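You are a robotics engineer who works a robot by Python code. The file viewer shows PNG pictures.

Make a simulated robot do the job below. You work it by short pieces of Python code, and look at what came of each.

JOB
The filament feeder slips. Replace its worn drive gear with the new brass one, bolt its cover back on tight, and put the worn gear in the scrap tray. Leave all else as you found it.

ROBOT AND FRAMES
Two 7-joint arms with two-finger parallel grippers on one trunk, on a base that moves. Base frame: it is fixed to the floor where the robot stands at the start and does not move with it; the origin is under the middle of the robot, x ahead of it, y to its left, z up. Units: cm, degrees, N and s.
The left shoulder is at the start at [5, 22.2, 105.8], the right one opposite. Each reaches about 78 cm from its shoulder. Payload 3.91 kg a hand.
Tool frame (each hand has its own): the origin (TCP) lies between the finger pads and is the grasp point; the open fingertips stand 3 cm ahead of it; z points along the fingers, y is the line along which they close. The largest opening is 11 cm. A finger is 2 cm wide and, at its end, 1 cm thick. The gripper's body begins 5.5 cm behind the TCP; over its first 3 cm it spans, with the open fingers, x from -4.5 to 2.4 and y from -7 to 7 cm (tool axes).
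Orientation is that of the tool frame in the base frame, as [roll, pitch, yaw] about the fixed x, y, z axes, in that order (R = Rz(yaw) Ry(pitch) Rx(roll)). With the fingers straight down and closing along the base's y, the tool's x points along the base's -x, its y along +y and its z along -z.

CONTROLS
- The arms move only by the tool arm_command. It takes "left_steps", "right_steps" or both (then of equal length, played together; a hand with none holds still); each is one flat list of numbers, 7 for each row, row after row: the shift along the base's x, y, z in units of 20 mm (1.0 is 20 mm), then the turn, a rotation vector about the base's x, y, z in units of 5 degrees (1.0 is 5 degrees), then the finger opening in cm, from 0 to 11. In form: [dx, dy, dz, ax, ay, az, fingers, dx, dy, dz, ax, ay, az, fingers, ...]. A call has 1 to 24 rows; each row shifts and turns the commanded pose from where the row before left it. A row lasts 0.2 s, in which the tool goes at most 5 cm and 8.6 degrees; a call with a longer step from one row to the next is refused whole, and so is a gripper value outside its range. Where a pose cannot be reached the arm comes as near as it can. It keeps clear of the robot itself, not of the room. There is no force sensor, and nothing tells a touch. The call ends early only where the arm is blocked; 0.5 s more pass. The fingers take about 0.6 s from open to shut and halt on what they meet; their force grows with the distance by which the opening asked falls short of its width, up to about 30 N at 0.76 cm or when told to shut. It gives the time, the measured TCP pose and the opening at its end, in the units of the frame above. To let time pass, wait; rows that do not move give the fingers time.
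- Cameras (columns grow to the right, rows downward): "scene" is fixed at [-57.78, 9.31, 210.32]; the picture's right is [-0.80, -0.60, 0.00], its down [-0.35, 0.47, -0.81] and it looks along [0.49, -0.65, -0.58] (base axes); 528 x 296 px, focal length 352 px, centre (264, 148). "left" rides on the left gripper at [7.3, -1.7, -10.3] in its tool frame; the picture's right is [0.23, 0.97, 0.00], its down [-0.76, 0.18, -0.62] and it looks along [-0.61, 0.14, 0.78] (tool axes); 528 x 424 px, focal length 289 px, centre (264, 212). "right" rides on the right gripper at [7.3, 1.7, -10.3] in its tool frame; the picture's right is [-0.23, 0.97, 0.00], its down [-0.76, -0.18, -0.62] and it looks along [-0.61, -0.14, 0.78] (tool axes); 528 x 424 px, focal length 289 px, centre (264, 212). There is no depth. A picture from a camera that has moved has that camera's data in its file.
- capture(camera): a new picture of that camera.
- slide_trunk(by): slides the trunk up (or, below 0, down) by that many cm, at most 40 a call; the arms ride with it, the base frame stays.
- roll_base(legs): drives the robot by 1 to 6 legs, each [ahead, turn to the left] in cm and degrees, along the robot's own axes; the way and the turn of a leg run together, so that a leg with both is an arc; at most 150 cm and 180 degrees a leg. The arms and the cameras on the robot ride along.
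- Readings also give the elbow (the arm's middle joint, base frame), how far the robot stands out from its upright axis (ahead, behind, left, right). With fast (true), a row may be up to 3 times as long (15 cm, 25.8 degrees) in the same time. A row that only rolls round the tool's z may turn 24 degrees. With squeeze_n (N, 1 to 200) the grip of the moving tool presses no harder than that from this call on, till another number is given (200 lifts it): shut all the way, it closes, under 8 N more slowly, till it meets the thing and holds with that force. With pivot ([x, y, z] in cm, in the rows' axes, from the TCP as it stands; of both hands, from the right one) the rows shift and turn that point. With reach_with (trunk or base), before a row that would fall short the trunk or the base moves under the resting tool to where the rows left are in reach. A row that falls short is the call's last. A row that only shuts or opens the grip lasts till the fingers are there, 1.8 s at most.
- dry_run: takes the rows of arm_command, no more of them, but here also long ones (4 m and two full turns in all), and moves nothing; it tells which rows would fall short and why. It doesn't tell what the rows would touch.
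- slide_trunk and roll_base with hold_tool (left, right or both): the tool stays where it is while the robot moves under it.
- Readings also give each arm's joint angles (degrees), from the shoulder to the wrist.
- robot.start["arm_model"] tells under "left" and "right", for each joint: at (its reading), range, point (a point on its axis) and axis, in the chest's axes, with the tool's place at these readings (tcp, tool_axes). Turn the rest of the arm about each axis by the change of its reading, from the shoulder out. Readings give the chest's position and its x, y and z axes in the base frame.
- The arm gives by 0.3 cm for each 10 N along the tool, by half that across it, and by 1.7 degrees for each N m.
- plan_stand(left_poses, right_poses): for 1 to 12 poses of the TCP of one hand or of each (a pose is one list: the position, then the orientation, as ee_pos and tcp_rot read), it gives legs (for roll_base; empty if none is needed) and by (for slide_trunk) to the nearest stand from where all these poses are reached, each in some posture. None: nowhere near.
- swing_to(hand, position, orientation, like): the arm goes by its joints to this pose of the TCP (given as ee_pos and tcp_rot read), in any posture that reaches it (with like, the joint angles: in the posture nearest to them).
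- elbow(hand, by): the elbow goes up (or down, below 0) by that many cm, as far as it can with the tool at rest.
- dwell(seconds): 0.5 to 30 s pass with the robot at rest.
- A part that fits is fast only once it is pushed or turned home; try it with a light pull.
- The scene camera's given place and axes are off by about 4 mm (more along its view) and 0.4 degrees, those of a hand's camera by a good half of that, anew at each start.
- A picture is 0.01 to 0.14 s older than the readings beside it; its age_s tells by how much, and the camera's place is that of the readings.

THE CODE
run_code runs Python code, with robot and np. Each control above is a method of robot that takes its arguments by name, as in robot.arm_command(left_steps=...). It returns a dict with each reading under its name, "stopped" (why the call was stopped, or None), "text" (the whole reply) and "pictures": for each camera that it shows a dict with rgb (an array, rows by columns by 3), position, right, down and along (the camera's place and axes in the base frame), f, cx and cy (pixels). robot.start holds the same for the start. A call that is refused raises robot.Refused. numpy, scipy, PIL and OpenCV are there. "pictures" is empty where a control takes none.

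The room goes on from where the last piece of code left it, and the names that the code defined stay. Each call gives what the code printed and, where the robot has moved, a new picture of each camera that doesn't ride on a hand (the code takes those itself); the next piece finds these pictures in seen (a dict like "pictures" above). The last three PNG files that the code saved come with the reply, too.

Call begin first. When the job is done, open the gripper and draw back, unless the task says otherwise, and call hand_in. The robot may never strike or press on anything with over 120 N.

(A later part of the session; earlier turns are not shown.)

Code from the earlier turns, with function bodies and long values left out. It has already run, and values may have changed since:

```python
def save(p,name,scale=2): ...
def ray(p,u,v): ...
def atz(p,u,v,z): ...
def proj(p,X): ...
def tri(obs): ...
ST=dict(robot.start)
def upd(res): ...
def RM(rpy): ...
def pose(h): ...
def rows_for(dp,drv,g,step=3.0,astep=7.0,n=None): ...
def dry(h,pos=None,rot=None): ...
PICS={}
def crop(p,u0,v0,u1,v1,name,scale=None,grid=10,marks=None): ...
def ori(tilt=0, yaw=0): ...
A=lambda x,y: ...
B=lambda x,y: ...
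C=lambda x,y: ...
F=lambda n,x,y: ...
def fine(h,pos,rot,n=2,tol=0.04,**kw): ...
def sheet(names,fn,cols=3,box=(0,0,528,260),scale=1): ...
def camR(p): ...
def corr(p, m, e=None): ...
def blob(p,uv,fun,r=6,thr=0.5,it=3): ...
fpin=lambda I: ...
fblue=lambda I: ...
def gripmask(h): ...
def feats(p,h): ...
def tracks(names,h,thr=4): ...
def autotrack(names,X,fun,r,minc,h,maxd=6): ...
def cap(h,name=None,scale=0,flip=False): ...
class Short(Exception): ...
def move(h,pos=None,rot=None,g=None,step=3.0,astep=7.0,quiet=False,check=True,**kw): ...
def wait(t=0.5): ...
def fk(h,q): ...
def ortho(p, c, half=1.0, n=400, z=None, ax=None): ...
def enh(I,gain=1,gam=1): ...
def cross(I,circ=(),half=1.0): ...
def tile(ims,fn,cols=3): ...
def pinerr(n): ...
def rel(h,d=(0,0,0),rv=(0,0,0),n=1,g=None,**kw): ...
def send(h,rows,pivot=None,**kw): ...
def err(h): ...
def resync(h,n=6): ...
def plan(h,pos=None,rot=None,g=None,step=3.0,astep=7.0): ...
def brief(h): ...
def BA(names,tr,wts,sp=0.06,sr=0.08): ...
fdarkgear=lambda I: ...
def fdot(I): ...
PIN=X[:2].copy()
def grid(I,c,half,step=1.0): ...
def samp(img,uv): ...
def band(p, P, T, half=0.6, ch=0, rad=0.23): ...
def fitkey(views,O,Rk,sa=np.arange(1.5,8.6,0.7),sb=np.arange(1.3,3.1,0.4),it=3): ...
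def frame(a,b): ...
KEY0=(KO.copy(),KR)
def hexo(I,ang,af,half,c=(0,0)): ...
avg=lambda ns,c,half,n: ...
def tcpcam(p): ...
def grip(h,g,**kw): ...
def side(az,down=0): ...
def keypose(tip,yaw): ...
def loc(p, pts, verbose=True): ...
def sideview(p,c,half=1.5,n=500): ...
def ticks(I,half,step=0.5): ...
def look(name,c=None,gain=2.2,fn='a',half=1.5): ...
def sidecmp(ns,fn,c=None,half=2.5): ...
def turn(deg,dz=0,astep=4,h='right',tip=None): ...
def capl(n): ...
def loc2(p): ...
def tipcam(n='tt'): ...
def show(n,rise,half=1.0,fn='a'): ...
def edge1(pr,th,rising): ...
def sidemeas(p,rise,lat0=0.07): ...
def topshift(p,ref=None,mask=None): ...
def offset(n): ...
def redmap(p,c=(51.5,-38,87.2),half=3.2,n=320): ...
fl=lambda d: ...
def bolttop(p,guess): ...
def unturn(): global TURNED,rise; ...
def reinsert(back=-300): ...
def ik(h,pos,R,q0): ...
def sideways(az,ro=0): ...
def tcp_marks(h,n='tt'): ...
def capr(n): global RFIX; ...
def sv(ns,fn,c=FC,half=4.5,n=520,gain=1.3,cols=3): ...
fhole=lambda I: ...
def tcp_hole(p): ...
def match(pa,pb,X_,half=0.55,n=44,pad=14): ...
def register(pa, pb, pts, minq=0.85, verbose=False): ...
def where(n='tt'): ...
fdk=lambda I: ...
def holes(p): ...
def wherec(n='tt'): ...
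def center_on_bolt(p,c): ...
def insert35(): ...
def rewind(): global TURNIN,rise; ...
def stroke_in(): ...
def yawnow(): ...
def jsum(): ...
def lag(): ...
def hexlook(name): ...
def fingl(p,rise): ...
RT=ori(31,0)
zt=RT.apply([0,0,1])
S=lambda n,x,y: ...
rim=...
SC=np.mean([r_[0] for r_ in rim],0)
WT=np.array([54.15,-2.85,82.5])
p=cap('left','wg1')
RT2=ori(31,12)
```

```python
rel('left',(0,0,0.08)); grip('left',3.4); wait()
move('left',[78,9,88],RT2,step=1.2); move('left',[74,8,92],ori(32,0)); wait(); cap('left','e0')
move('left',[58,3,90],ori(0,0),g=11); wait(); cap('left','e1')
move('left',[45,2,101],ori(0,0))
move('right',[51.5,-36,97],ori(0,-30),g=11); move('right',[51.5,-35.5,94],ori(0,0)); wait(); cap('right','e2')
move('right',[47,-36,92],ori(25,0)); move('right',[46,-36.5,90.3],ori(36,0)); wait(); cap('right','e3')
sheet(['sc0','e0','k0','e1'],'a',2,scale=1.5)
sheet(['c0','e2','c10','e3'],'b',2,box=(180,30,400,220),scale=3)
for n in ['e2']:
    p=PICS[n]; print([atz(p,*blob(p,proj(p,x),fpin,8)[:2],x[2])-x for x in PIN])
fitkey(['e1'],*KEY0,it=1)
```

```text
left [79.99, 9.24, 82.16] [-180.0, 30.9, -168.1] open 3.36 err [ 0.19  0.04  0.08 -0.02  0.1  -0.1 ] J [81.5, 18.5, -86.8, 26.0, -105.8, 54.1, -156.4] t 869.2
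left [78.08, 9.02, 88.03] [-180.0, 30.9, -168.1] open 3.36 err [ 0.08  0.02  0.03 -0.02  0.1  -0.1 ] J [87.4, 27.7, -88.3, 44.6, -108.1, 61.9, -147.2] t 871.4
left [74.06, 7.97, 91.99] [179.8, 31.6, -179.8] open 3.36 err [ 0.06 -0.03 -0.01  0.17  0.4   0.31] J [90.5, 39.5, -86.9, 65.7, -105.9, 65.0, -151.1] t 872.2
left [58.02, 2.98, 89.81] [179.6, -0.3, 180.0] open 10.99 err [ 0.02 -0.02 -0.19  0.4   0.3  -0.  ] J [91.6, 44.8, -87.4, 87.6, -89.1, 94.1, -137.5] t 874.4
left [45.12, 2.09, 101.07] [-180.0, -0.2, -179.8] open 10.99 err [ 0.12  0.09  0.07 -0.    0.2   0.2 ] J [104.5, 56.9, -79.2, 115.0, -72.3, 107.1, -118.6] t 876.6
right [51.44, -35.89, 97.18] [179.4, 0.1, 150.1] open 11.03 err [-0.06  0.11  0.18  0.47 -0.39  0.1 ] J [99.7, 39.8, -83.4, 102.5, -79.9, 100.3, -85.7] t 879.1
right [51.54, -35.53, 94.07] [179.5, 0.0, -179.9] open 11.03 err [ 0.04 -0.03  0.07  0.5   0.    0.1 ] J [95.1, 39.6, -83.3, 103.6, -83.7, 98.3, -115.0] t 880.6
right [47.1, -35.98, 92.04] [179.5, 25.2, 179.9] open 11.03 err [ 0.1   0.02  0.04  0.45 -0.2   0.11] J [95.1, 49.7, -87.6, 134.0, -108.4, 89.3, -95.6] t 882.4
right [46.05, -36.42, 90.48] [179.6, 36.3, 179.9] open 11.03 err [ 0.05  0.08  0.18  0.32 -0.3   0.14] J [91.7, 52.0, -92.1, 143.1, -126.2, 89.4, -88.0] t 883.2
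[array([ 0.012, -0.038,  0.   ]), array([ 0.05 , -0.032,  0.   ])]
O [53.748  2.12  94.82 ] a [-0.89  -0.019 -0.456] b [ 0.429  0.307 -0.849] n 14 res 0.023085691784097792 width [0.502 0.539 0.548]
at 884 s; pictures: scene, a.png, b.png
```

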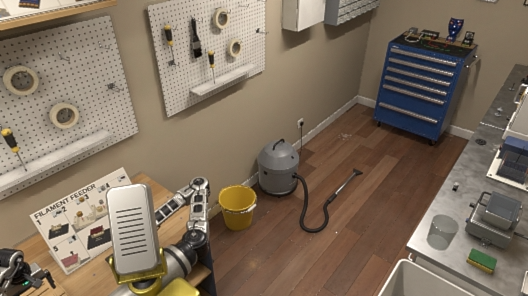

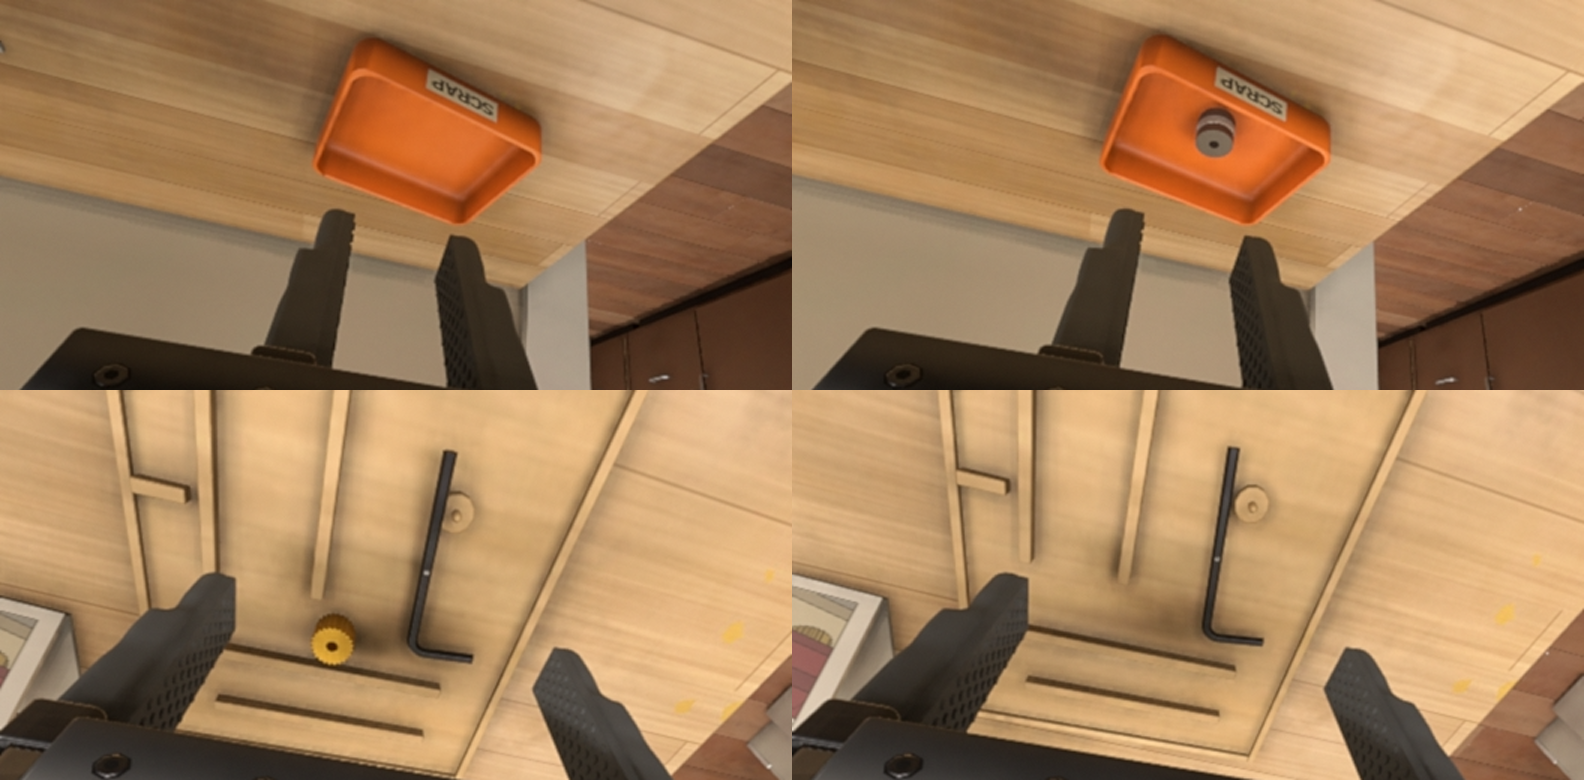

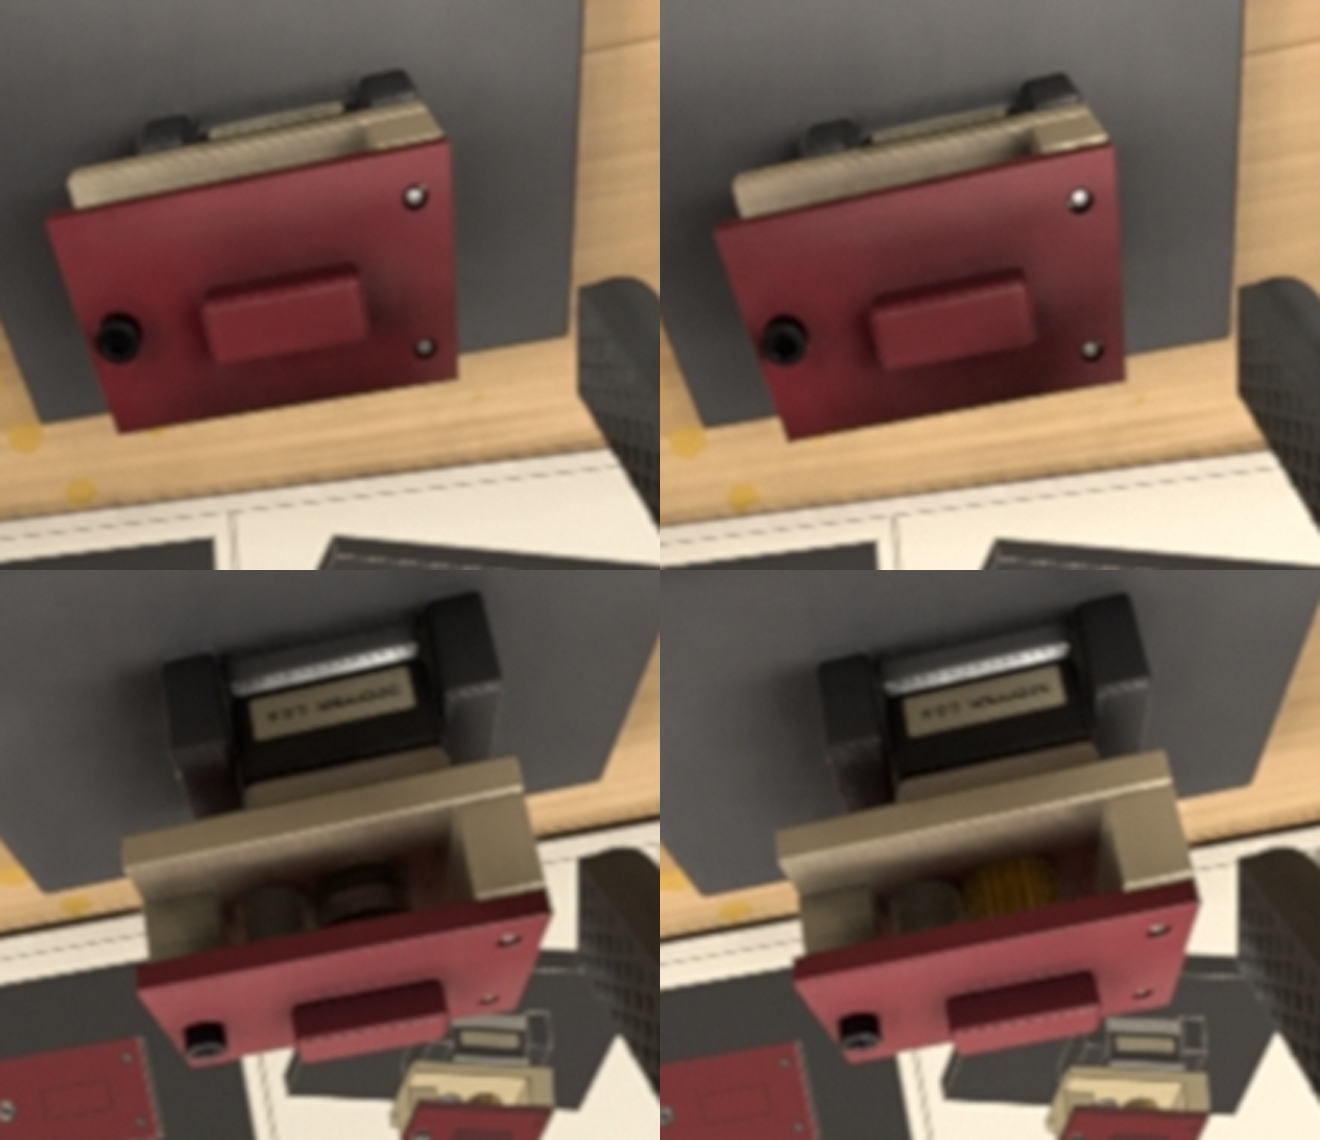

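```python
move('right',[46,-40,97],ori(15,0)); move('right',[42,-44,103],ori(0,0)); wait(1.0); print(ST['text'])
```

```text
right [46.26, -39.88, 97.22] [179.6, 15.3, -179.9] open 11.03 err [ 0.26  0.12  0.22  0.39 -0.3   0.2 ] J [101.2, 55.8, -81.3, 127.7, -88.5, 95.2, -108.0] t 884.9
right [42.1, -43.89, 103.3] [179.3, 0.0, -180.0] open 11.03 err [0.1  0.11 0.3  0.7  0.   0.  ] J [107.3, 59.7, -76.1, 120.4, -66.7, 109.1, -113.9] t 885.9
clock: 886.9
left_ee_pos: [45.16, 2.07, 101.03]
left_tcp_rot: [-180.0, -0.3, -179.8]
left_opening: 10.99
left_joint angles: [104.3, 56.9, -79.4, 115.1, -72.5, 106.9, -118.7]
left_elbow: [30.62, 24.89, 110.97]
right_ee_pos: [42.13, -43.84, 103.28]
right_tcp_rot: [179.4, 0.0, 179.9]
right_opening: 11.03
right_joint angles: [107.3, 59.6, -76.2, 120.3, -66.7, 109.1, -113.7]
right_elbow: [29.46, -67.72, 111.78]
trunk travel left (down, up): [-30.5, 17.8]
robot x, y, heading: [8.53, -20.74, 0.4]
stands out: [41.7, 29.3, 52.5, 53.4]
chest position: [8.46, -21.02, 106.4]
chest axes: [[1.0, 0.0063, 0.0], [-0.0063, 1.0, 0.0], [0.0, 0.0, 1.0]]
at 887 s; pictures: scene
```

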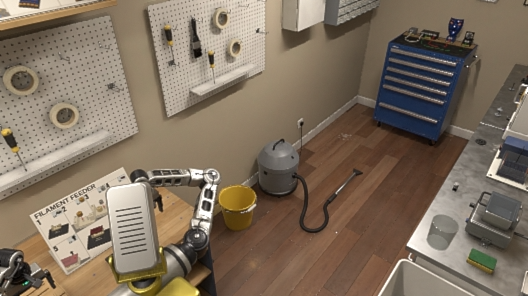

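Request:
hand_in()

```text
Handed in.
```

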